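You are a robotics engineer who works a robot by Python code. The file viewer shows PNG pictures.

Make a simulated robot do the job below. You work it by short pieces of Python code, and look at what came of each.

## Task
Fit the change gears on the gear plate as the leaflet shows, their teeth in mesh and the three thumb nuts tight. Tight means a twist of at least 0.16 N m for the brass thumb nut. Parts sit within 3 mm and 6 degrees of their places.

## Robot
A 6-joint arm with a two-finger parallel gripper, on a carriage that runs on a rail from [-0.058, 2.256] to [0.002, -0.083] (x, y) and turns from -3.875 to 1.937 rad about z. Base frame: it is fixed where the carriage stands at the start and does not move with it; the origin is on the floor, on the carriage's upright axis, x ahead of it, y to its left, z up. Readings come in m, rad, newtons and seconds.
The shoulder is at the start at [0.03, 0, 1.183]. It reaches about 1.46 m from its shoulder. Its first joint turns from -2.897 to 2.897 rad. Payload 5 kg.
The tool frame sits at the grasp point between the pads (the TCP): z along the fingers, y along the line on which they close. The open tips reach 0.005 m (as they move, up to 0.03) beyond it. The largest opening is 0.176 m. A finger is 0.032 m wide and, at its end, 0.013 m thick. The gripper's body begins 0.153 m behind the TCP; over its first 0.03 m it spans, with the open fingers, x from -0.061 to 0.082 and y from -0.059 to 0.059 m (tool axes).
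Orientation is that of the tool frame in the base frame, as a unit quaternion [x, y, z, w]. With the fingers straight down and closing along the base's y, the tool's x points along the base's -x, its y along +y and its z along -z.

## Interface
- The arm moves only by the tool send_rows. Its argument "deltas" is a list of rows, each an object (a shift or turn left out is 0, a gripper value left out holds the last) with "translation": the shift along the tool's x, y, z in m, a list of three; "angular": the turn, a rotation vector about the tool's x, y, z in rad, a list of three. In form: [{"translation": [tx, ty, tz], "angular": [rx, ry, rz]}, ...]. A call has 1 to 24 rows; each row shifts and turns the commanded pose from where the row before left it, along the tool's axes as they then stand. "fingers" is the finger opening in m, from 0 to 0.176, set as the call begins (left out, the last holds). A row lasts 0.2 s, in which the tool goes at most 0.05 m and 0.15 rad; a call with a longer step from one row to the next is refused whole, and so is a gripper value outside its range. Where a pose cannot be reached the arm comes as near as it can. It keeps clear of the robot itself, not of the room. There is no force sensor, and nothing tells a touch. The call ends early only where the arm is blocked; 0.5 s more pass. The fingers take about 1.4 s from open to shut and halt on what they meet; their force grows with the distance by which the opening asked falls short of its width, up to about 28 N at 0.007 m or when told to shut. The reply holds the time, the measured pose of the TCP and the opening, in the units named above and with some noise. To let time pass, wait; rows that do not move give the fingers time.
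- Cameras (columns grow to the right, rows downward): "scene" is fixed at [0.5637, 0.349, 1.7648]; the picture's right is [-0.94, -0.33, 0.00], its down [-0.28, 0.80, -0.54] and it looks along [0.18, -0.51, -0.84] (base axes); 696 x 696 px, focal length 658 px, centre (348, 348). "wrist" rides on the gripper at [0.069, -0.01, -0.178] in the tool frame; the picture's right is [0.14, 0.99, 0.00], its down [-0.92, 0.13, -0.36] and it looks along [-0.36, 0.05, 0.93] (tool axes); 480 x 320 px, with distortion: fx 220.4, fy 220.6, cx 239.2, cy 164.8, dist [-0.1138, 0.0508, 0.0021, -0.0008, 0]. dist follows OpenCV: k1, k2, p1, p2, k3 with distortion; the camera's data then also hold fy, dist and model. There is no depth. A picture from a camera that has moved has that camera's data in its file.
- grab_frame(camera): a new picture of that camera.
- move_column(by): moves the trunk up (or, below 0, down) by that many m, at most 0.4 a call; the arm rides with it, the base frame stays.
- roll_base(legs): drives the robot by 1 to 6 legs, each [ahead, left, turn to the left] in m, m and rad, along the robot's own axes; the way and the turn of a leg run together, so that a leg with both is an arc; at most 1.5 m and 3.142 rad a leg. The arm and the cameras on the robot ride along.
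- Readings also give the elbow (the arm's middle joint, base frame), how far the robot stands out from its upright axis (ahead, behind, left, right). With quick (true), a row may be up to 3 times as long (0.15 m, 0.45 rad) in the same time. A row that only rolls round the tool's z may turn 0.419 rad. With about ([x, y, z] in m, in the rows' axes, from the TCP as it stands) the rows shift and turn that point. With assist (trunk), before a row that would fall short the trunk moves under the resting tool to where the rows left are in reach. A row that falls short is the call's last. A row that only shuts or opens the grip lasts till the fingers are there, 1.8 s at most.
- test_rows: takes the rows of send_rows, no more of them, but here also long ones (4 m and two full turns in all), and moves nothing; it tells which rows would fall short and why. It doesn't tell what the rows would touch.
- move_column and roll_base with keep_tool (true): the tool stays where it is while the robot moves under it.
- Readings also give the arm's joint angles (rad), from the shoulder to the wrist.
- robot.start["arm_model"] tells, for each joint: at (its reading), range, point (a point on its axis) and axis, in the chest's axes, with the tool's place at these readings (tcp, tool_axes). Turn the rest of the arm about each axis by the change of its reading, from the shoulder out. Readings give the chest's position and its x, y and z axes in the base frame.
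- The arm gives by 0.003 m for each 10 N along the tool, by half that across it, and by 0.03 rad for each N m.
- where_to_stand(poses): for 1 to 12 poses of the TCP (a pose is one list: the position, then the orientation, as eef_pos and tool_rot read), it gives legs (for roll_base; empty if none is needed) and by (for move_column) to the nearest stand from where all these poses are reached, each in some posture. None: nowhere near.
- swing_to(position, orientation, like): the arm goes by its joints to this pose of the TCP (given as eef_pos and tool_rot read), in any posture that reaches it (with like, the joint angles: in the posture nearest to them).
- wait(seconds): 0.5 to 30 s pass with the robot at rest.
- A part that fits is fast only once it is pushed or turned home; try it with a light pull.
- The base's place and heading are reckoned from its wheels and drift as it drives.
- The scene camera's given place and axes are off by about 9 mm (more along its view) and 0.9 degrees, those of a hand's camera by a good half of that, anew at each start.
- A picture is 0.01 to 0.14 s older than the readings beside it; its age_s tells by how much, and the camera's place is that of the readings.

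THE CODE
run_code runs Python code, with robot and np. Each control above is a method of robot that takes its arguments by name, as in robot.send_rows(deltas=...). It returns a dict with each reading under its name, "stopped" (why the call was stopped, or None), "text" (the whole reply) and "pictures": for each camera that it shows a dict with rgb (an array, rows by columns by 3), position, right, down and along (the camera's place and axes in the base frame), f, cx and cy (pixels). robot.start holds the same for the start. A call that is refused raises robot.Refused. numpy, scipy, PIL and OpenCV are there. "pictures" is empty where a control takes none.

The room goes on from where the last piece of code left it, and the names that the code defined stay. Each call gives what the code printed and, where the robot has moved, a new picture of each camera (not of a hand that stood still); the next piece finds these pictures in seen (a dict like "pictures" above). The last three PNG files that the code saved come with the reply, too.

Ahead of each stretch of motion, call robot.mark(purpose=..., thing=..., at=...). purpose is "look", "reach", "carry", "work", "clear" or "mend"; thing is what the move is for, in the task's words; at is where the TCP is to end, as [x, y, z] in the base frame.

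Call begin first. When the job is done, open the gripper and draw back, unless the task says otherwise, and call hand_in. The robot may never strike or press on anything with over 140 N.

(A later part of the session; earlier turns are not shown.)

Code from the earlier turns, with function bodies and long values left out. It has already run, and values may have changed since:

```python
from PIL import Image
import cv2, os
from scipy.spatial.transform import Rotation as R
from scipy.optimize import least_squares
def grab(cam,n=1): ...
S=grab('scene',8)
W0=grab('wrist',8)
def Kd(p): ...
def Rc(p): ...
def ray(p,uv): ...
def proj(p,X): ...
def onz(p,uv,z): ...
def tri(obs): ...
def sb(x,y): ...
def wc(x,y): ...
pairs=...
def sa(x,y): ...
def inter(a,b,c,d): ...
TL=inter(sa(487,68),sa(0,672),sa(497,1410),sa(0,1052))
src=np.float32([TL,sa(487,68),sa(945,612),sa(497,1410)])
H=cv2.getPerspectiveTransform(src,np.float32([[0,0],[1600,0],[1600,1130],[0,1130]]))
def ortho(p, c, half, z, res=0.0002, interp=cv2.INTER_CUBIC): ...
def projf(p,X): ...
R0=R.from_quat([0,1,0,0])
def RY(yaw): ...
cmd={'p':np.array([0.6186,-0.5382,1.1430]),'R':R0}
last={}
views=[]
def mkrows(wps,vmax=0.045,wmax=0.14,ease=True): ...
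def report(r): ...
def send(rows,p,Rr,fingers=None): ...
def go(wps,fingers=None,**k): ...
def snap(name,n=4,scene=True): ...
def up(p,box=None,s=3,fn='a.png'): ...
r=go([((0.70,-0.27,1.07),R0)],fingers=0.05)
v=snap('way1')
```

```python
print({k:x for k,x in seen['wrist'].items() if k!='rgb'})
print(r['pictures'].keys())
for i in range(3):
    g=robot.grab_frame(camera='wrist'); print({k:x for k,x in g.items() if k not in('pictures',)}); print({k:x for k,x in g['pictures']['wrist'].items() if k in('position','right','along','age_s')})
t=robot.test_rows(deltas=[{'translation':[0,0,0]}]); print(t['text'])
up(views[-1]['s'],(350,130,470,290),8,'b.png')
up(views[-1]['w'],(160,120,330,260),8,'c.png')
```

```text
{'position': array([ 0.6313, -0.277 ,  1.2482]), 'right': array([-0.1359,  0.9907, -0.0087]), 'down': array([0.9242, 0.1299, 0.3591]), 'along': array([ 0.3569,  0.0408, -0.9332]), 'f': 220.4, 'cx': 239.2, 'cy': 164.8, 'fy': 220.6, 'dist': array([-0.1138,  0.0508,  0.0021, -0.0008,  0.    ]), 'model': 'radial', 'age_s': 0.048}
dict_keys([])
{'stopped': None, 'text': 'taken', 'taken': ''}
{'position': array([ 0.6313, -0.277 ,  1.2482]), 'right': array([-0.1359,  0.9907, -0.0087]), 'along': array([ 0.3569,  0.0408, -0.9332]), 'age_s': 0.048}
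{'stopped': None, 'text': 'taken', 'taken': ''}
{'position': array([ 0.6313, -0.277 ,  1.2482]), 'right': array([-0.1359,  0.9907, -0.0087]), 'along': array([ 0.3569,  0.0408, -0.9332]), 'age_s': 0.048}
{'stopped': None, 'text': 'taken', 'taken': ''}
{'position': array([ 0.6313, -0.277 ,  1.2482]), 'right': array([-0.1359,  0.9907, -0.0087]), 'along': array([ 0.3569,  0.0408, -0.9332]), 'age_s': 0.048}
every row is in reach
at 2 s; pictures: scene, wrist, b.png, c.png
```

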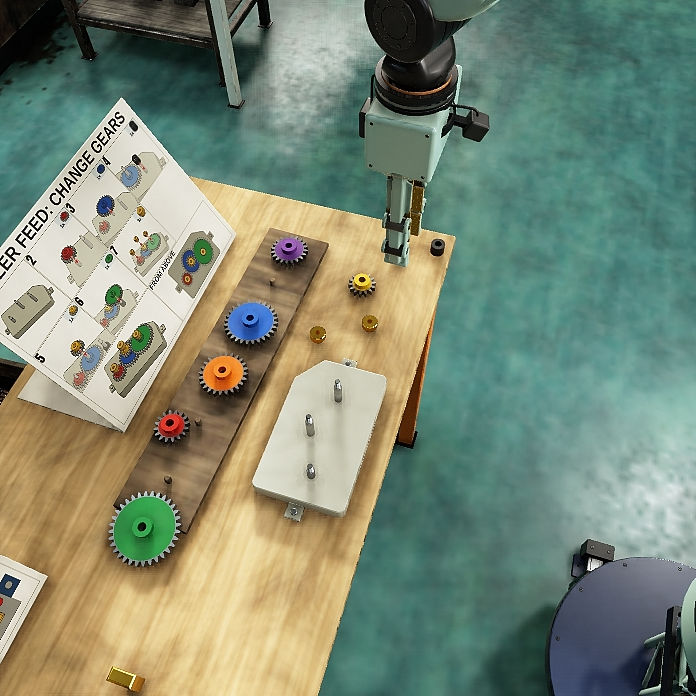

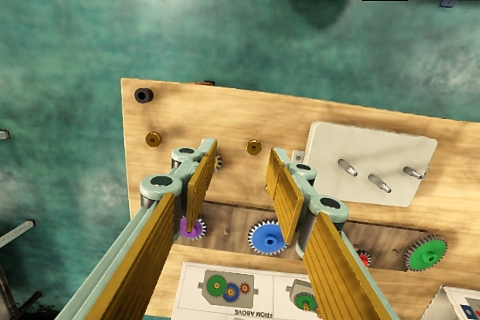

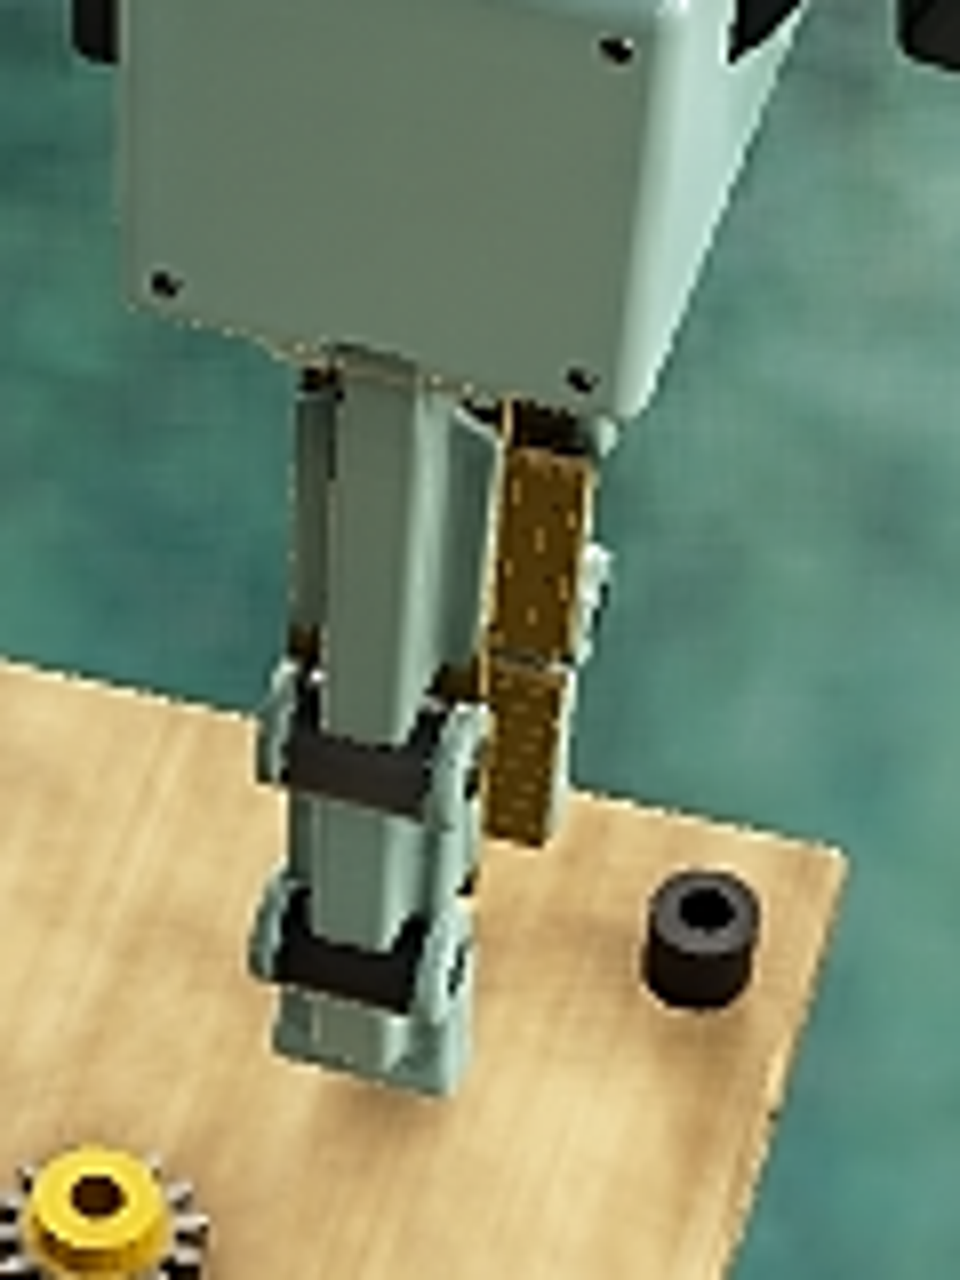

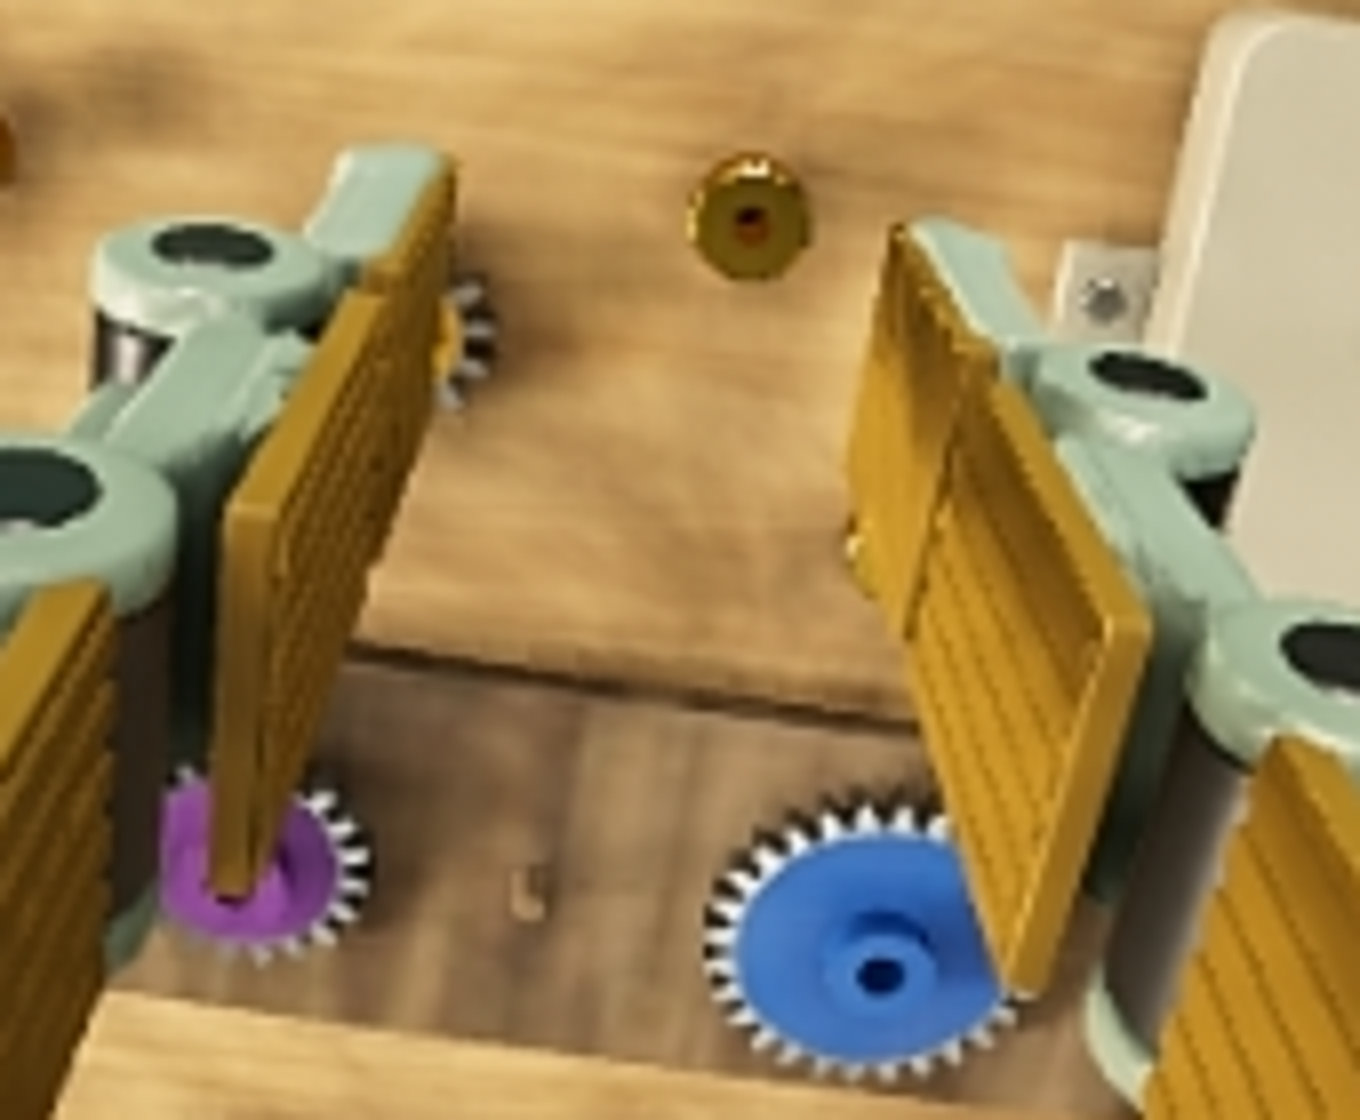

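```python
Rm=R0.inv().as_matrix()@Rc(W0); tm=R0.inv().apply(W0['position']-np.array([0.6186,-0.5385,1.1429]))
print(tm)
def toolpose(w):
    Rt=Rc(w)@Rm.T; return np.array(w['position'])-Rt@tm,R.from_matrix(Rt)
def snap(name,scene=True):
    v={'name':name,'w':grab('wrist',1),'pos':np.array(last['eef_pos']),'quat':np.array(last['tool_rot']),'width':last['width'],'cmd':(cmd['p'].copy(),cmd['R']),'j':last['joint angles']}
    if scene: v['s']=grab('scene',1)
    p,Rt=toolpose(v['w']); v['tp']=p; v['tR']=Rt
    print(len(views),name,'cam-derived',p.round(4),'err mm',((p-cmd['p'])*1000).round(1),'rot err',(Rt*cmd['R'].inv()).as_rotvec().round(4))
    views.append(v); return v
for v in views:
    v['tp'],v['tR']=toolpose(v['w']); print(v['tp'],(v['tR']*R0.inv()).as_rotvec())
r=go([((0.79,-0.09,1.01),R0)],fingers=0.044)
v=snap('way2'); up(v['w'])
```

```text
[ 0.0696 -0.0103 -0.1775]
[ 0.6186 -0.5385  1.1429] [0. 0. 0.]
[ 0.70078156 -0.26842388  1.07056199] [-0.00875798  0.00079596 -0.0024263 ]
t 3.5 pos [0.7897, -0.0891, 1.0089] err mm [-0.3  0.9 -1.1] rot err [-0.008  0.012 -0.002] w 0.0436 j7 -0.098 stopped None
2 way2 cam-derived [ 0.79   -0.0892  1.0096] err mm [ 0.   0.8 -0.4] rot err [-0.0074  0.0118 -0.0037]
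at 3 s; pictures: scene, wrist, a.png
```

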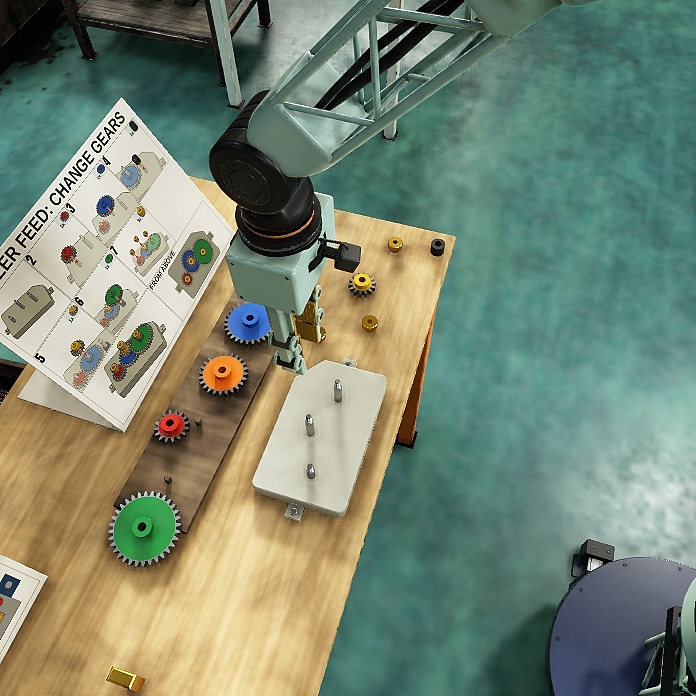

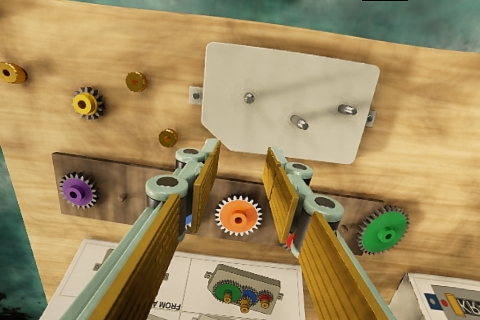

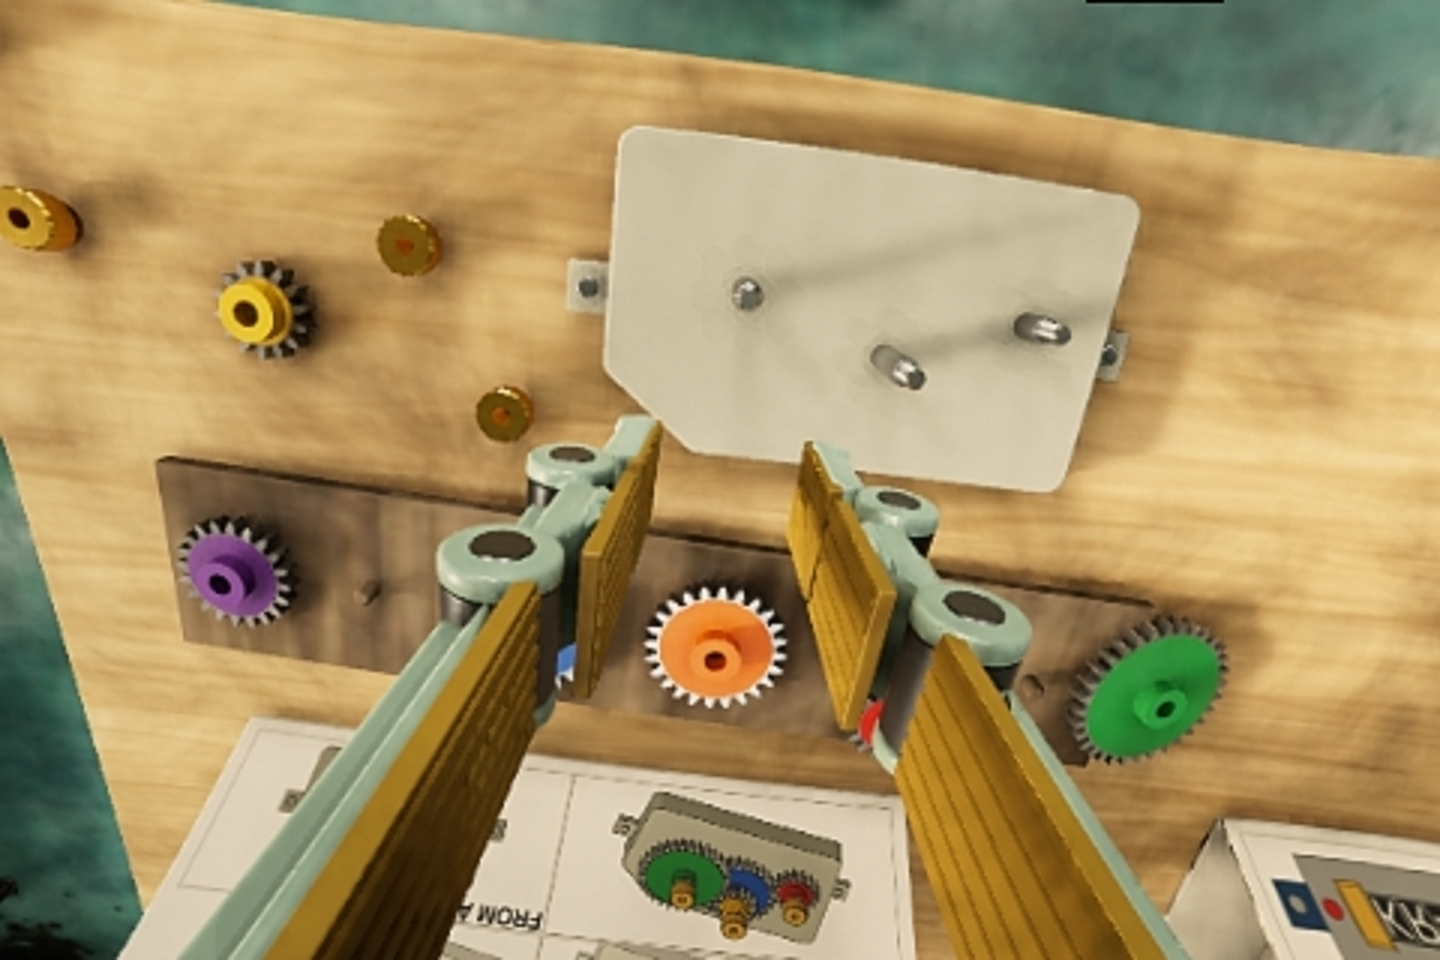

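```python
r=go([((0.93,0.02,0.985),R0),((0.952,0.034,0.955),R0,0.02)])
v=snap('overred'); up(v['w'])
```

```text
t 5.1 pos [0.9515, 0.0357, 0.9552] err mm [-0.5  1.7  0.2] rot err [-0.002  0.006 -0.004] w 0.0436 j7 0.044 stopped None
3 overred cam-derived [0.953  0.0359 0.957 ] err mm [1.  1.9 2. ] rot err [-0.0015  0.003  -0.0037]
at 5 s; pictures: scene, wrist, a.png
```

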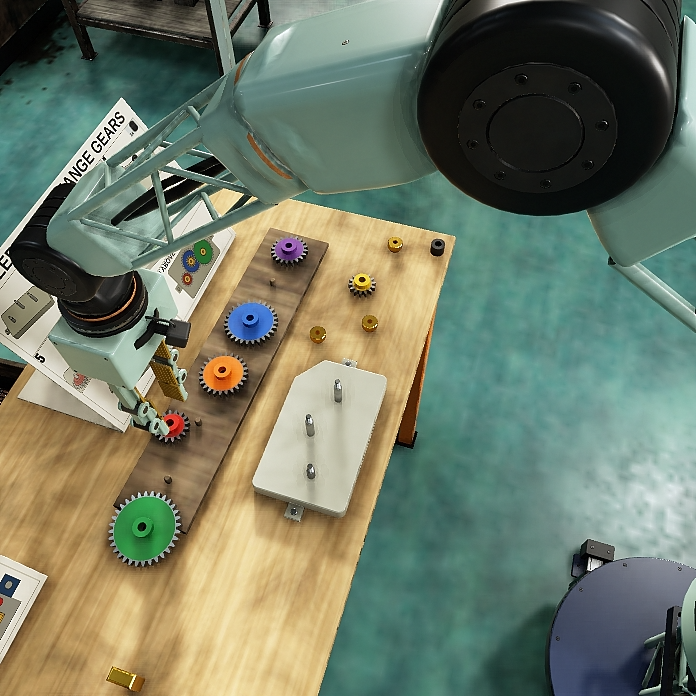

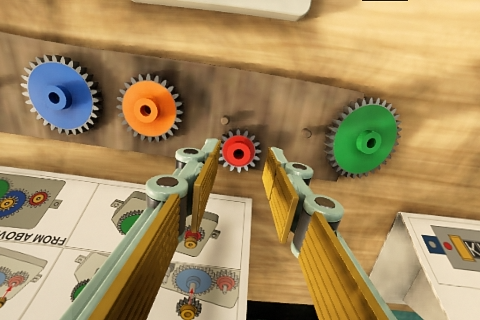

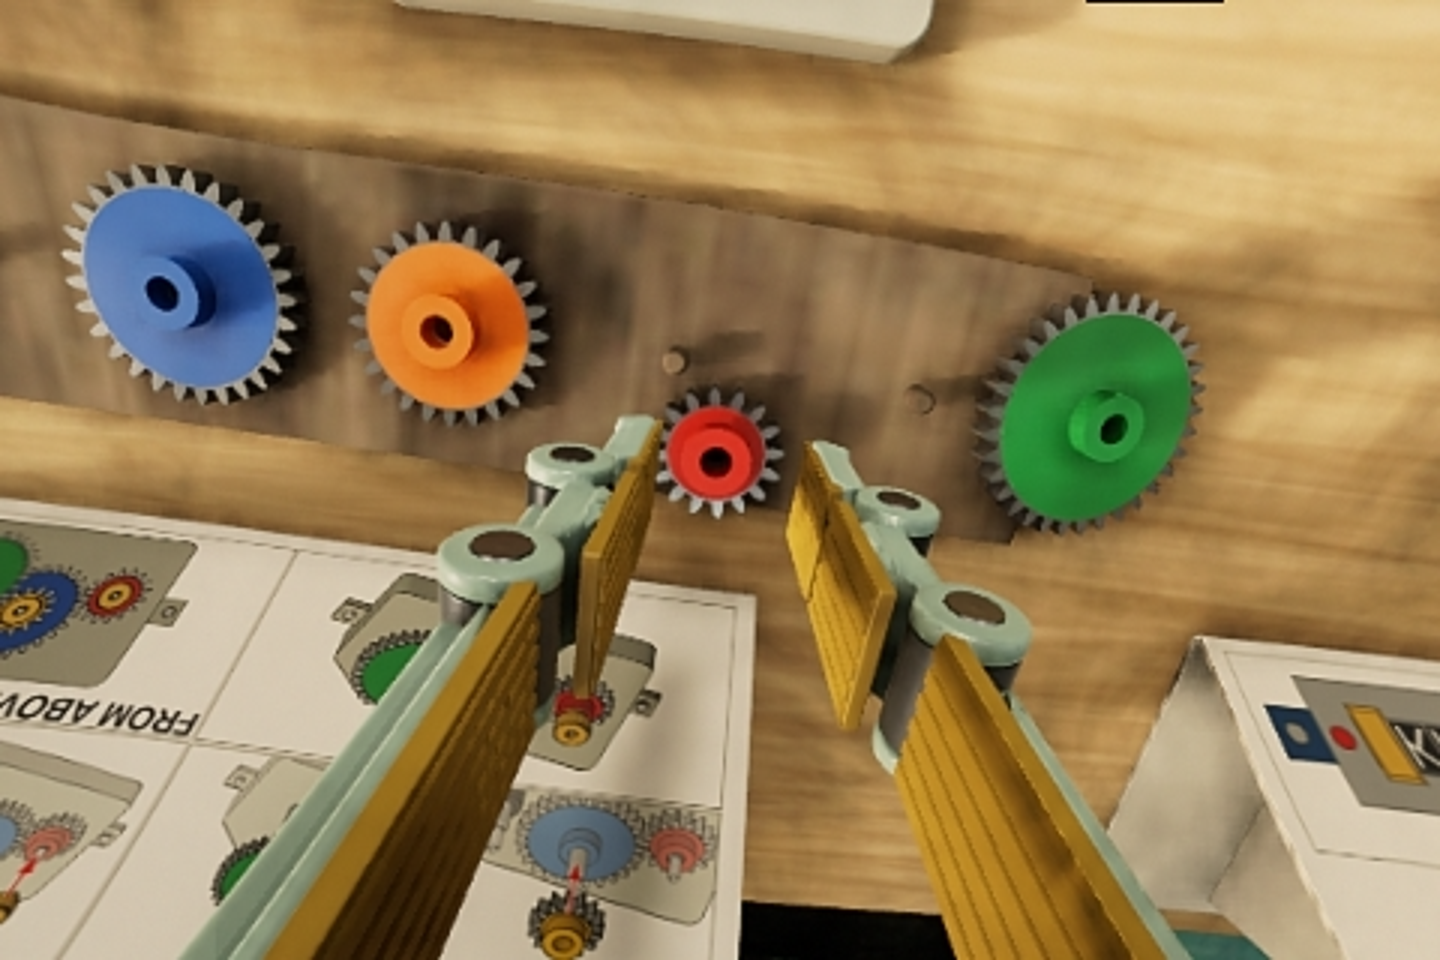

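```python
from scipy import ndimage as ndi
def lin(p): return p['rgb'].astype(np.float32)
def samp(p,P):
    uv=projf(p,P.reshape(-1,3)).astype(np.float32)
    out=np.stack([ndi.map_coordinates(p['rgb'][...,k].astype(float),[uv[:,1],uv[:,0]],order=3,mode='nearest') for k in range(3)],-1)
    return out.reshape(P.shape[:-1]+(3,))
def circfit(p,c,z,r0,dr,w=(1,1,1),sign=1,ang=None,it=3,fixr=None,B=None):
    c=np.array(c[:2],float); th=np.radians(np.arange(0,360,6.) if ang is None else ang); rr=r0
    for i in range(it):
        rs=np.arange(rr-dr,rr+dr,0.0001)
        P=np.stack([c[0]+np.outer(np.cos(th),rs),c[1]+np.outer(np.sin(th),rs),np.full((len(th),len(rs)),z)],-1)
        I=samp(p,P)
        if sign==0:
            g=np.linalg.norm(ndi.gaussian_filter1d(I,2,axis=1,order=1,mode='nearest'),axis=-1)
        else:
            g=sign*ndi.gaussian_filter1d(I@np.array(w,float),2,axis=1,order=1,mode='nearest')
        k=g.argmax(1); wt=np.sqrt(np.maximum(g.max(1),0)/g.max()); wt[(k==0)|(k==len(rs)-1)]=0
        E=P[np.arange(len(th)),k,:2]
        f=least_squares(lambda x:wt*(np.linalg.norm(E-x[:2],axis=1)-(fixr or x[2]))*1000,[c[0],c[1],rr],loss='soft_l1',f_scale=0.15,x_scale=0.001)
        c=f.x[:2]; rr=fixr or f.x[2]; dr=max(dr*0.7,0.0012)
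    return np.array([c[0],c[1],z]),rr,np.median(abs(f.fun))
approx={'spacer':(0.6735,-0.4396,0.883),'nut1':(0.7479,-0.4209,0.879),'nut2':(0.7366,-0.2428,0.879),'nut3':(0.8098,-0.1947,0.879),'yellow':(0.7762,-0.3195,0.8825),'purple':(0.9216,-0.3444,0.8885),'blue':(0.9215,-0.179,0.889),'orange':(0.9208,-0.0738,0.889),'red':(0.9544,0.0339,0.889),'green':(0.9171,0.1843,0.887),'s1':(0.729,0.039,0.922),'s2':(0.754,-0.0205,0.944),'s3':(0.735,-0.086,0.944)}
cams=[S]+[v['w'] for v in views]
rows=[]
for p in cams:
    rows.append(np.hstack([ortho(p,c,0.02,c[2],0.0003) for c in approx.values()]))
Image.fromarray(np.vstack(rows)).save('a.png'); print(rows[0].shape)
```

```text
(133, 1729, 3)
at 5 s; pictures: a.png
```

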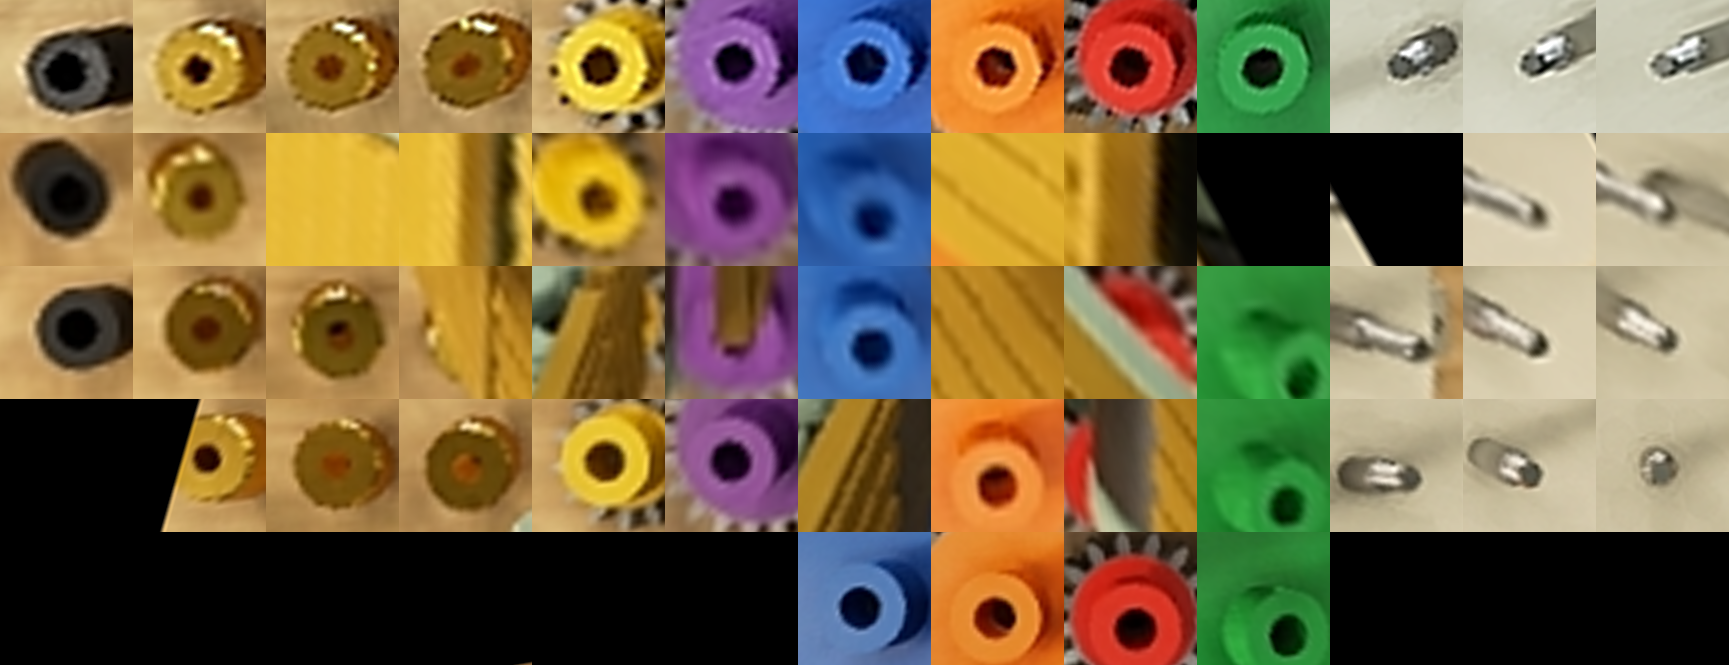

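```python
names=list(approx)
init={0:{'spacer':(68,71),'nut1':(198,68),'nut2':(330,67),'nut3':(465,66),'yellow':(599,66),'purple':(735,63),'blue':(864,64),'orange':(996,66),'red':(1129,67),'green':(1262,67),'s1':(1402,66),'s2':(1531,64),'s3':(1662,66)},
1:{'spacer':(67,196),'nut1':(200,197),'yellow':(598,199),'purple':(733,203),'blue':(873,218),'s2':(1534,213),'s3':(1662,208)},
2:{'spacer':(76,329),'nut1':(206,329),'nut2':(339,334),'blue':(872,348),'green':(1302,375),'s1':(1419,349),'s2':(1536,344),'s3':(1667,339)},
3:{'nut1':(207,457),'nut2':(336,465),'nut3':(466,467),'yellow':(604,460),'purple':(731,461),'orange':(997,485),'green':(1286,506),'s1':(1409,478),'s2':(1528,475),'s3':(1659,468)},
4:{'blue':(860,608),'orange':(994,618),'red':(1136,627),'green':(1288,635)}}
obs=[];tiles=[]
for ci,d in init.items():
    row=[]
    for n in names:
        c=np.array(approx[n]); t=ortho(cams[ci],c,0.02,c[2],0.0002)
        if n in d:
            u,v_=d[n]; u-=133*names.index(n); v_-=133*ci
            c0=c+[-0.02+(v_+.5)*.0003,-0.02+(u+.5)*.0003,0]
            if n[0]=='s' and n!='spacer': cc,rr,e=c0,0.0035,0; wt=0.5
            elif n.startswith('nut'):
                cc,rr,e=circfit(cams[ci],c0,c[2],0.004,0.002,w=(0,1,0)); wt=0.7
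            else: cc,rr,e=circfit(cams[ci],c0,c[2],0.006,0.002,sign=0); wt=1
            obs.append((ci,n,projf(cams[ci],cc)[0],wt)); print(ci,n,cc.round(4),round(rr*1000,2),round(e,2))
            cv2.circle(t,(int(((cc[1]-c[1]+.02)/.0002-.5)*16),int(((cc[0]-c[0]+.02)/.0002-.5)*16)),int(rr/.0002*16),(255,255,255),1,cv2.LINE_AA,4)
        row.append(t[25:-5,25:-5])
    tiles.append(np.hstack(row))
Image.fromarray(np.vstack(tiles)).save('a.png')
```

```text
0 spacer [ 0.6753 -0.4398  0.883 ] 6.1 0.15
0 nut1 [ 0.7489 -0.4216  0.879 ] 4.11 0.16
0 nut2 [ 0.737  -0.2436  0.879 ] 4.04 0.11
0 nut3 [ 0.8095 -0.1942  0.879 ] 3.8 0.32
0 yellow [ 0.776  -0.3191  0.8825] 5.8 0.1
0 purple [ 0.9206 -0.3435  0.8885] 5.89 0.08
0 blue [ 0.9206 -0.1786  0.889 ] 6.06 0.14
0 orange [ 0.9211 -0.0743  0.889 ] 5.9 0.1
0 red [0.9547 0.0336 0.889 ] 5.92 0.1
0 green [0.9177 0.1841 0.887 ] 5.98 0.15
0 s1 [0.729  0.0407 0.922 ] 3.5 0
0 s2 [ 0.7534 -0.02    0.944 ] 3.5 0
0 s3 [ 0.735 -0.086  0.944] 3.5 0
1 spacer [ 0.6725 -0.4388  0.883 ] 6.06 0.08
1 nut1 [ 0.7473 -0.4207  0.879 ] 3.85 0.08
1 yellow [ 0.7765 -0.3195  0.8825] 5.5 0.2
1 purple [ 0.9233 -0.3434  0.8885] 5.78 0.16
1 blue [ 0.9278 -0.1759  0.889 ] 5.63 0.18
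1 s2 [ 0.7582 -0.0191  0.944 ] 3.5 0
1 s3 [ 0.7376 -0.086   0.944 ] 3.5 0
2 spacer [ 0.6726 -0.4364  0.883 ] 6.14 0.09
2 nut1 [ 0.7469 -0.4189  0.879 ] 3.94 0.16
2 nut2 [ 0.7377 -0.2404  0.879 ] 4.18 0.1
2 blue [ 0.9264 -0.1768  0.889 ] 5.96 0.1
2 green [0.9315 0.1961 0.887 ] 5.49 0.32
2 s1 [0.734  0.0458 0.922 ] 3.5 0
2 s2 [ 0.7575 -0.0185  0.944 ] 3.5 0
2 s3 [ 0.737  -0.0846  0.944 ] 3.5 0
3 nut1 [ 0.7458 -0.4187  0.879 ] 4.1 0.08
3 nut2 [ 0.7365 -0.2415  0.879 ] 3.82 0.26
3 nut3 [ 0.81   -0.1929  0.879 ] 3.11 0.27
3 yellow [ 0.775  -0.3175  0.8825] 6.0 0.08
3 purple [ 0.9204 -0.3446  0.8885] 5.99 0.09
3 orange [ 0.927  -0.0738  0.889 ] 5.98 0.09
3 green [0.9293 0.1915 0.887 ] 5.54 0.26
3 s1 [0.7328 0.0428 0.922 ] 3.5 0
3 s2 [ 0.757  -0.0209  0.944 ] 3.5 0
3 s3 [ 0.7358 -0.087   0.944 ] 3.5 0
4 blue [ 0.9243 -0.1804  0.889 ] 6.17 0.08
4 orange [ 0.9267 -0.0746  0.889 ] 6.2 0.07
4 red [0.9637 0.0355 0.889 ] 6.29 0.08
4 green [0.9283 0.1918 0.887 ] 5.91 0.18
at 5 s; pictures: none, as the robot has not moved
```

```python
def adjS(p,x):
    q=dict(p); M=R.from_rotvec(x[3:6]).as_matrix()@Rc(p)
    q['position']=np.array(p['position'])+x[:3]; q['right'],q['down'],q['along']=M.T; return q
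def adjW(p,x,n=np.zeros(6)):
    tp,tR=toolpose(p); tp=tp+n[:3]; tR=R.from_rotvec(n[3:])*tR
    q=dict(p); M=tR.as_matrix()@R.from_rotvec(x[3:6]).as_matrix()@Rm
    q['position']=tp+tR.apply(tm+x[:3]); q['right'],q['down'],q['along']=M.T; return q
def BA(obs,cams,pts,sp=0.0005,sr=0.001,extra=None,verbose=True,spx=0.25,nex=0,ex0=None):
    nm=[n for n in pts if any(o[1]==n for o in obs)]; nc=len(cams)
    def unpack(x):
        xs=x[:6];xw=x[6:12];nz=x[12:12+6*(nc-1)].reshape(-1,6);P=x[12+6*(nc-1):len(x)-nex].reshape(-1,3)
        cs=[adjS(cams[0],xs)]+[adjW(cams[i],xw,nz[i-1]) for i in range(1,nc)]
        return xs,xw,nz,dict(zip(nm,P)),cs,x[len(x)-nex:]
    def f(x):
        xs,xw,nz,P,cs,ex=unpack(x)
        r=[]
        for ci in range(nc):
            oo=[o for o in obs if o[0]==ci]
            if oo: r.append(((projf(cs[ci],[P[o[1]] for o in oo])-np.array([o[2] for o in oo]))*np.array([o[3] for o in oo])[:,None]/spx).ravel())
        r+= [xs[:3]/0.008,xs[3:]/0.012,xw[:3]/0.004,xw[3:]/0.007,(nz[:,:3]/sp).ravel(),(nz[:,3:]/sr).ravel()]
        if extra: r.append(np.array(extra(xs,xw,P,cs,ex)))
        return np.concatenate(r)
    x0=np.concatenate([np.zeros(12+6*(nc-1)),np.ravel([pts[n] for n in nm]),ex0 if nex else []])
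    s=least_squares(f,x0,x_scale=0.001,loss='soft_l1',f_scale=2)
    xs,xw,nz,P,cs,ex=unpack(s.x)
    if verbose:
        sd=np.sqrt(np.diag(np.linalg.pinv(s.jac.T@s.jac)))
        print('cost',s.cost,'scene',xs.round(4),'\nwrist',xw.round(4),'sd',sd[6:12].round(4)); print((nz*1000).round(1)); print('ex',ex.round(4),sd[len(sd)-nex:].round(4))
        for n in nm: print(n,P[n].round(4),[(o[0],*(projf(cs[o[0]],P[n])[0]-o[2]).round(1).tolist()) for o in obs if o[1]==n])
    return xs,xw,nz,P,cs,ex
xs,xw,nz,P,cs,ex=BA(obs,cams,approx)
```

```text
cost 10.044038770232618 scene [-0.004  -0.003   0.0146  0.0143 -0.0113 -0.0091] 
wrist [-0.0008  0.0007  0.0027  0.0048 -0.0044 -0.0027] sd [0.0037 0.0037 0.0041 0.0029 0.0045 0.0019]
[[-0.1  0.2  0.1  0.3  0.1  0.2]
 [-0.1 -0.6 -0.2 -0.4  0.  -0.6]
 [ 0.6  0.5  0.4  0.1 -0.3  0.1]
 [-0.3 -0.1 -0.3 -0.1  0.1  0.3]]
ex [] []
spacer [ 0.6754 -0.4392  0.8786] [(0, -0.0, 0.0), (1, -0.0, 0.0), (2, -0.0, -0.1)]
nut1 [ 0.7497 -0.421   0.8764] [(0, 0.0, -0.0), (1, 0.1, -0.0), (2, -0.1, -0.1), (3, 0.0, 0.1)]
nut2 [ 0.7396 -0.242   0.8773] [(0, -0.0, 0.1), (2, 0.0, 0.0), (3, -0.1, -0.0)]
nut3 [ 0.8128 -0.1924  0.8793] [(0, 0.2, 0.1), (3, -0.0, 0.2)]
yellow [ 0.7788 -0.3195  0.879 ] [(0, -0.1, 0.0), (1, 0.0, -0.1), (3, -0.0, -0.0)]
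purple [ 0.9238 -0.3442  0.8883] [(0, 0.0, 0.0), (1, -0.0, 0.0), (3, -0.0, 0.0)]
blue [ 0.926  -0.1787  0.8898] [(0, 0.0, -0.0), (1, 0.1, -0.1), (2, -0.0, -0.0), (4, 0.0, 0.0)]
orange [ 0.9279 -0.0736  0.8901] [(0, 0.0, -0.0), (3, -0.0, 0.0), (4, 0.0, 0.0)]
red [0.9637 0.0349 0.8908] [(0, -0.1, -0.0), (4, -0.0, -0.1)]
green [0.9283 0.1878 0.8886] [(0, -0.0, 0.0), (2, -0.0, 0.1), (3, -0.0, 0.0), (4, -0.0, -0.1)]
s1 [0.7349 0.0429 0.9193] [(0, -0.1, -0.1), (2, -0.1, -0.1), (3, 0.1, -0.0)]
s2 [ 0.7591 -0.0199  0.9403] [(0, -0.0, -0.2), (1, -0.1, 0.1), (2, -0.2, 0.0), (3, 0.4, -0.1)]
s3 [ 0.7386 -0.0864  0.9406] [(0, 0.5, -0.1), (1, 0.2, 0.1), (2, -0.4, -0.1), (3, 0.3, 0.3)]
at 5 s; pictures: none, as the robot has not moved
```

```python
def zoom(p,box,s,fn,pts=None,grid=5):
    im=np.array(Image.fromarray(p['rgb']).crop(box).resize(((box[2]-box[0])*s,(box[3]-box[1])*s),Image.BICUBIC))
    T=lambda u,v:(int(round((u-box[0]+.5)*s-.5)),int(round((v-box[1]+.5)*s-.5)))
    if grid:
        for u in range(-(-box[0]//grid)*grid,box[2],grid):
            cv2.line(im,(T(u,0)[0],0),(T(u,0)[0],8),(255,255,255),1); 
            if u%(2*grid)==0: cv2.putText(im,str(u),(T(u,0)[0]-14,22),0,0.45,(255,255,255),1)
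        for v in range(-(-box[1]//grid)*grid,box[3],grid):
            cv2.line(im,(0,T(0,v)[1]),(8,T(0,v)[1]),(255,255,255),1)
            if v%(2*grid)==0: cv2.putText(im,str(v),(10,T(0,v)[1]+4),0,0.45,(255,255,255),1)
    if pts is not None:
        for u,v in pts: cv2.drawMarker(im,T(u,v),(255,0,255),cv2.MARKER_CROSS,9,1)
    if fn: Image.fromarray(im).save(fn)
    return im
def tips(v,w,z=0.028,a=0.016):
    return v['tp']+v['tR'].apply([[sx*a,sy*w/2,z] for sy in(-1,1) for sx in(1,-1)])
v=views[2]
zoom(v['w'],(190,130,300,210),12,'a.png',projf(cs[3],tips(v,.044)))
zoom(views[0]['w'],(90,125,390,245),5,'b.png',projf(cs[1],tips(views[0],.176,0.005)),grid=10)
sv=adjS(views[1]['s'],xs); sv2=adjS(views[2]['s'],xs); sv3=adjS(views[3]['s'],xs)
a=zoom(sv,(375,215,430,280),9,None,projf(sv,tips(views[1],.05)))
b=zoom(sv2,(280,320,335,385),9,None,projf(sv2,tips(views[2],.044)))
c=zoom(sv3,(145,380,200,445),9,None,projf(sv3,tips(views[3],.044)))
Image.fromarray(np.hstack([a,b,c])).save('c.png')
```

```text
at 5 s; pictures: a.png, b.png, c.png
```

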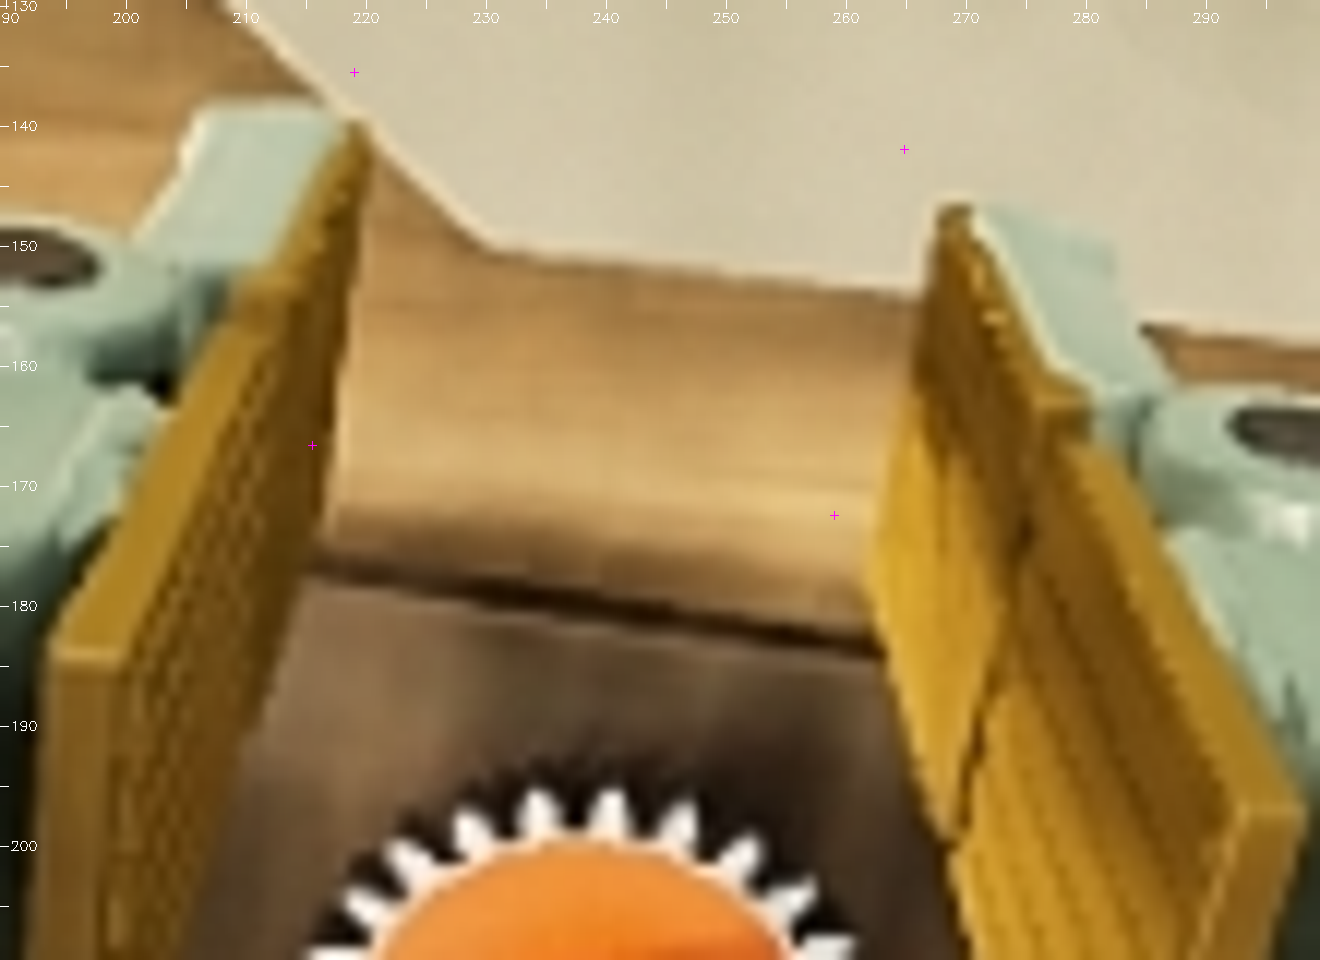

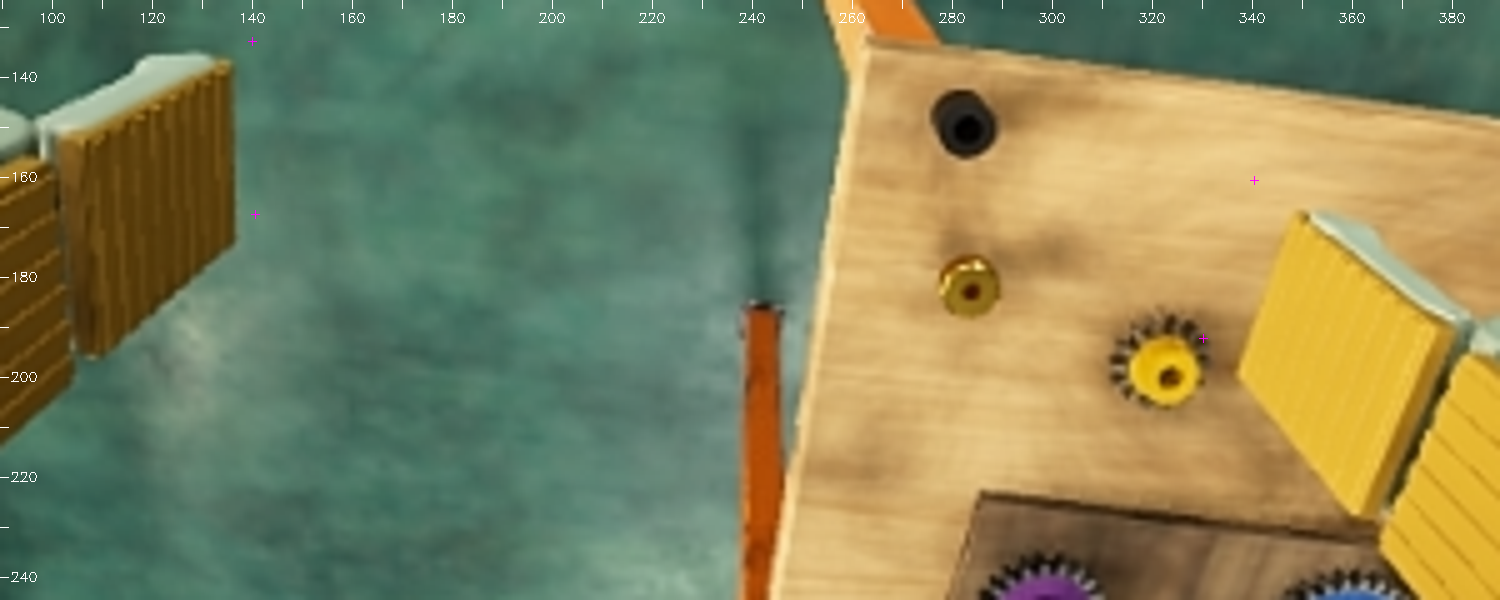

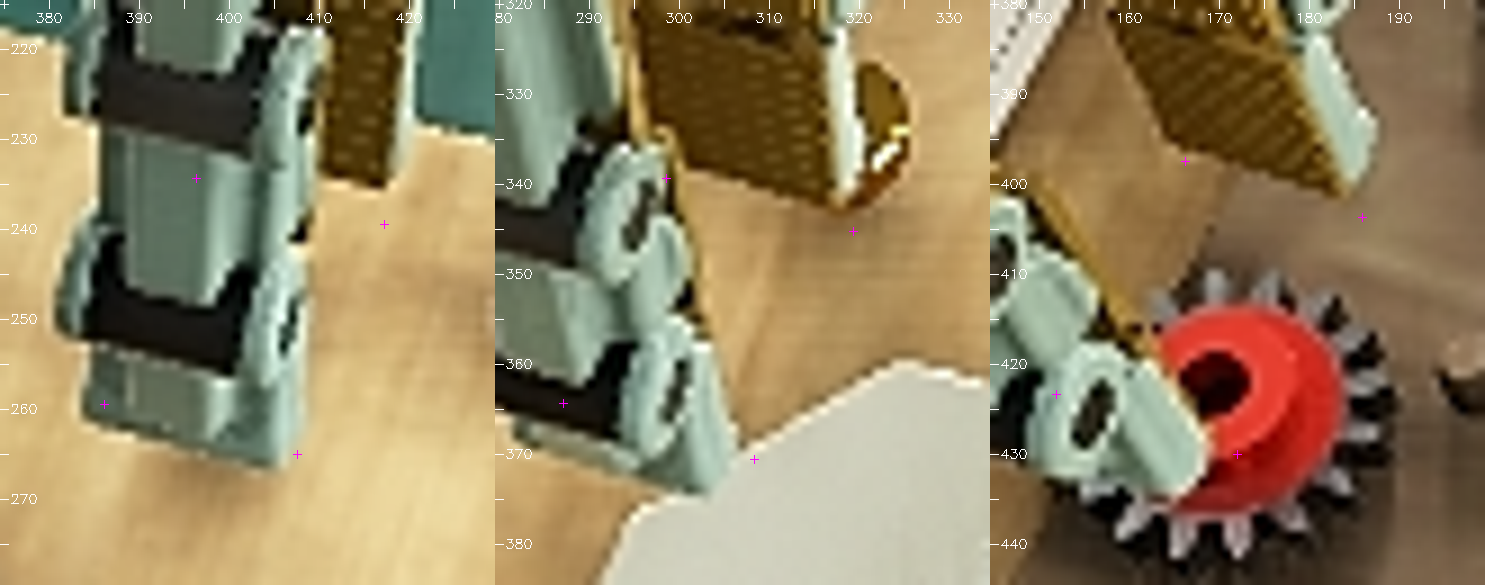

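```python
def camT(xw):
    q=dict(W0); M=R.from_rotvec(xw[3:6]).as_matrix()@Rm; q['position']=tm+xw[:3]; q['right'],q['down'],q['along']=M.T; return q
def extra(xs,xw,P,cs,ex):
    a,z44,z176,dw=ex[:4]; r=[]
    C=camT(xw)
    h=0.022+dw
    r+=list(((projf(C,[[a,-h,z44],[a,h,z44],[-a,h,z44]])-np.array([(220.6,140.3),(267.6,146.8),(261.3,177)]))/0.4).ravel())
    h=0.088+ex[4]
    r+=list(((projf(C,[[a,-h,z176],[-a,-h,z176],[a,h,z176],[-a,h,z176]])-np.array([(136.2,137.5),(136.6,173),(348.3,167),(337.3,199.5)]))/0.4).ravel())
    for vi,w,sx,uv,dz in [(1,.05,1,(417.3,235.7),-0.0004),(2,.044,1,(318.3,343.3),0),(3,.044,1,(184.3,401.7),0),(3,.044,-1,(164.3,395.5),0)]:
        v=views[vi]; X=v['tp']+v['tR'].apply([sx*a,-w/2-dw,z44+dz]); r+=list((projf(cs[0],X)[0]-uv)/0.6)
    r+=[(z176-0.005)/0.001,dw/0.0005,ex[4]/0.0007,(a-0.0155)/0.001]
    r+=[(P['nut1'][2]-P['nut2'][2])/0.0002,(P['nut3'][2]-P['nut2'][2])/0.0002,(P['s2'][2]-P['s3'][2])/0.0002]
    r+=[(P[k][2]-P['blue'][2])/0.0002 for k in('purple','orange','red')]
    return r
xs,xw,nz,P,cs,ex=BA(obs,cams,approx,extra=extra,nex=5,ex0=[0.016,0.027,0.005,0,0])
print(np.round(extra(xs,xw,P,cs,ex),1))
```

```text
cost 18.356740357476347 scene [-0.0048 -0.0024  0.0029  0.0121 -0.0114 -0.0085] 
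wrist [ 0.0003 -0.0006  0.0146  0.007  -0.0073 -0.0035] sd [0.0007 0.0004 0.0014 0.0019 0.0029 0.0012]
[[ 0.   0.3  0.1  0.4 -0.1  0.2]
 [-0.1 -0.7 -0.2 -0.4  0.1 -0.6]
 [ 0.7  0.5  0.4 -0.1 -0.3  0.1]
 [-0.   0.  -0.4  0.1 -0.   0.3]]
ex [ 0.0156  0.0307  0.0046 -0.0003  0.0001] [0.0002 0.0013 0.001  0.0002 0.0005]
spacer [ 0.6754 -0.4413  0.8676] [(0, -0.1, 0.0), (1, 0.0, 0.0), (2, -0.0, -0.1)]
nut1 [ 0.7497 -0.423   0.8654] [(0, -0.0, -0.0), (1, 0.1, 0.0), (2, -0.0, -0.0), (3, -0.0, 0.0)]
nut2 [ 0.7396 -0.2442  0.8654] [(0, -0.0, 0.1), (2, -0.0, -0.0), (3, -0.0, -0.0)]
nut3 [ 0.8135 -0.1954  0.8654] [(0, 0.2, 0.2), (3, -0.1, 0.2)]
yellow [ 0.7787 -0.3216  0.8677] [(0, -0.1, 0.0), (1, 0.0, -0.0), (3, -0.0, -0.0)]
purple [ 0.9236 -0.3458  0.8779] [(0, 0.1, -0.1), (1, 0.2, 0.1), (3, -0.0, 0.1)]
blue [ 0.9262 -0.1805  0.878 ] [(0, 0.0, -0.1), (1, -0.0, -0.1), (2, -0.0, -0.0), (4, 0.1, 0.0)]
orange [ 0.928  -0.0755  0.878 ] [(0, 0.0, -0.1), (3, 0.0, -0.0), (4, 0.0, 0.0)]
red [0.9639 0.0333 0.878 ] [(0, -0.1, 0.0), (4, -0.1, -0.1)]
green [0.9282 0.1864 0.8761] [(0, -0.0, 0.0), (2, 0.0, 0.1), (3, -0.0, 0.0), (4, -0.0, -0.1)]
s1 [0.7346 0.0411 0.9067] [(0, 0.0, -0.0), (2, -0.1, -0.1), (3, 0.1, 0.1)]
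s2 [ 0.7588 -0.0218  0.9281] [(0, 0.1, -0.2), (1, -0.1, 0.1), (2, -0.2, 0.1), (3, 0.4, -0.1)]
s3 [ 0.7383 -0.0883  0.9281] [(0, 0.6, 0.0), (1, 0.1, 0.0), (2, -0.5, -0.1), (3, 0.3, 0.4)]
[ 0.1 -0.8  0.1 -0.5  0.7  0.7 -0.9  0.2  0.5 -0.2 -0.1  0.3 -0.4 -0.5
 -0.6  1.  -0.1 -0.9 -1.1 -0.   0.1  0.  -0.4 -0.7  0.1  0.1 -0.1  0.
 -0.1 -0.3  0.   0. ]
at 5 s; pictures: none, as the robot has not moved
```

```python
def edgefit(cs_,cen,z0,r0,angs,dr=0.002,sign=0,w=(1,1,1)):
    out=[]
    for ci in angs:
        cc,rr,e=circfit(cs_[ci],cen,z0,r0,dr,sign=sign,w=w,ang=angs[ci]); out.append((cs_[ci],projf(cs_[ci],cc)[0])); print('  ',ci,cc.round(4),round(rr*1000,2),round(e,2))
    return out
for n,r0,vs,w in [('blue',0.036,[0,2,4],(-1,0,1)),('orange',0.03,[0,3,4],(1,0,-1)),('red',0.0185,[0,4],(1,-.5,-.5)),('green',0.043,[0,2,3,4],(-.5,1,-.5))]:
    print(n); o=edgefit(cs,P[n],0.866,r0,{i:None for i in vs},dr=0.004,sign=-1,w=w); print(tri(o))
# plane sweep for the table, board, plate
def sweep(ca,cb,c,half,zs):
    out=[]
    for z in zs:
        a=cv2.cvtColor(ortho(ca,c,half,z,0.0007),cv2.COLOR_RGB2GRAY).astype(float);b=cv2.cvtColor(ortho(cb,c,half,z,0.0007),cv2.COLOR_RGB2GRAY).astype(float)
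        a=ndi.gaussian_filter(a,1.5)-ndi.gaussian_filter(a,8);b=ndi.gaussian_filter(b,1.5)-ndi.gaussian_filter(b,8)
        out.append(np.corrcoef(a.ravel(),b.ravel())[0,1])
    return zs[np.argmax(out)].round(4),round(max(out),2)
zs=np.arange(0.83,0.89,0.0005)
print('table',sweep(cs[0],cs[2],(0.69,-0.33),(0.025,0.06),zs),sweep(cs[0],cs[3],(0.72,0.22),(0.06,0.05),zs),sweep(cs[2],cs[3],(0.69,-0.33),(0.025,0.06),zs))
print('board',sweep(cs[0],cs[4],(0.895,0.05),(0.018,0.06),zs),sweep(cs[0],cs[3],(0.92,-0.265),(0.04,0.03),zs))
print('plate',sweep(cs[2],cs[3],(0.672,-0.122),(0.007,0.007),zs))
rows=[np.hstack([ortho(cs[i],(0.74,-0.02),(0.09,0.14),0.875,0.0004) for i in pr]) for pr in [(0,2),(3,1)]]
Image.fromarray(np.vstack(rows)).save('a.png')
Image.fromarray(np.vstack([np.hstack([ortho(cs[i],P[n],0.055,0.866,0.0003) for n in('blue','orange','red','green')]) for i in (0,4)])).save('b.png')
```

```text
blue
   0 [ 0.9275 -0.1818  0.866 ] 37.48 0.14
   2 [ 0.9285 -0.1798  0.866 ] 37.48 0.17
   4 [ 0.9267 -0.1824  0.866 ] 37.56 0.11
(array([ 0.92640162, -0.18041682,  0.86845733]), [np.float64(0.00011135250575404295), np.float64(8.528192916227478e-05), np.float64(0.0001354779854484592)])
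orange
   0 [ 0.929  -0.0763  0.866 ] 31.59 0.15
   3 [ 0.9294 -0.0753  0.866 ] 31.26 0.12
   4 [ 0.9284 -0.0763  0.866 ] 31.65 0.05
(array([ 0.92809997, -0.07547296,  0.86798677]), [np.float64(9.95038862677007e-05), np.float64(2.4072303270275167e-05), np.float64(7.8643067241126e-05)])
red
   0 [0.9649 0.0325 0.866 ] 19.39 0.11
   4 [0.9645 0.0333 0.866 ] 19.42 0.05
(array([0.96387262, 0.03326406, 0.8682031 ]), [np.float64(7.451129659505519e-05), np.float64(7.451129659457311e-05)])
green
   0 [0.9283 0.1845 0.866 ] 43.44 0.85
   2 [0.928  0.1863 0.866 ] 38.83 1.03
   3 [0.9285 0.1849 0.866 ] 39.79 1.11
   4 [0.9284 0.1843 0.866 ] 40.92 1.2
(array([0.92790771, 0.1845359 , 0.86664756]), [np.float64(8.36312712415823e-05), np.float64(0.0009399477662232825), np.float64(0.00027780126291343044), np.float64(0.0006524127611973596)])
table (np.float64(0.8475), np.float64(0.95)) (np.float64(0.8465), np.float64(0.25)) (np.float64(0.8475), np.float64(0.97))
board (np.float64(0.858), np.float64(0.98)) (np.float64(0.8635), np.float64(0.84))
plate (np.float64(0.861), np.float64(0.97))
at 5 s; pictures: a.png, b.png
```

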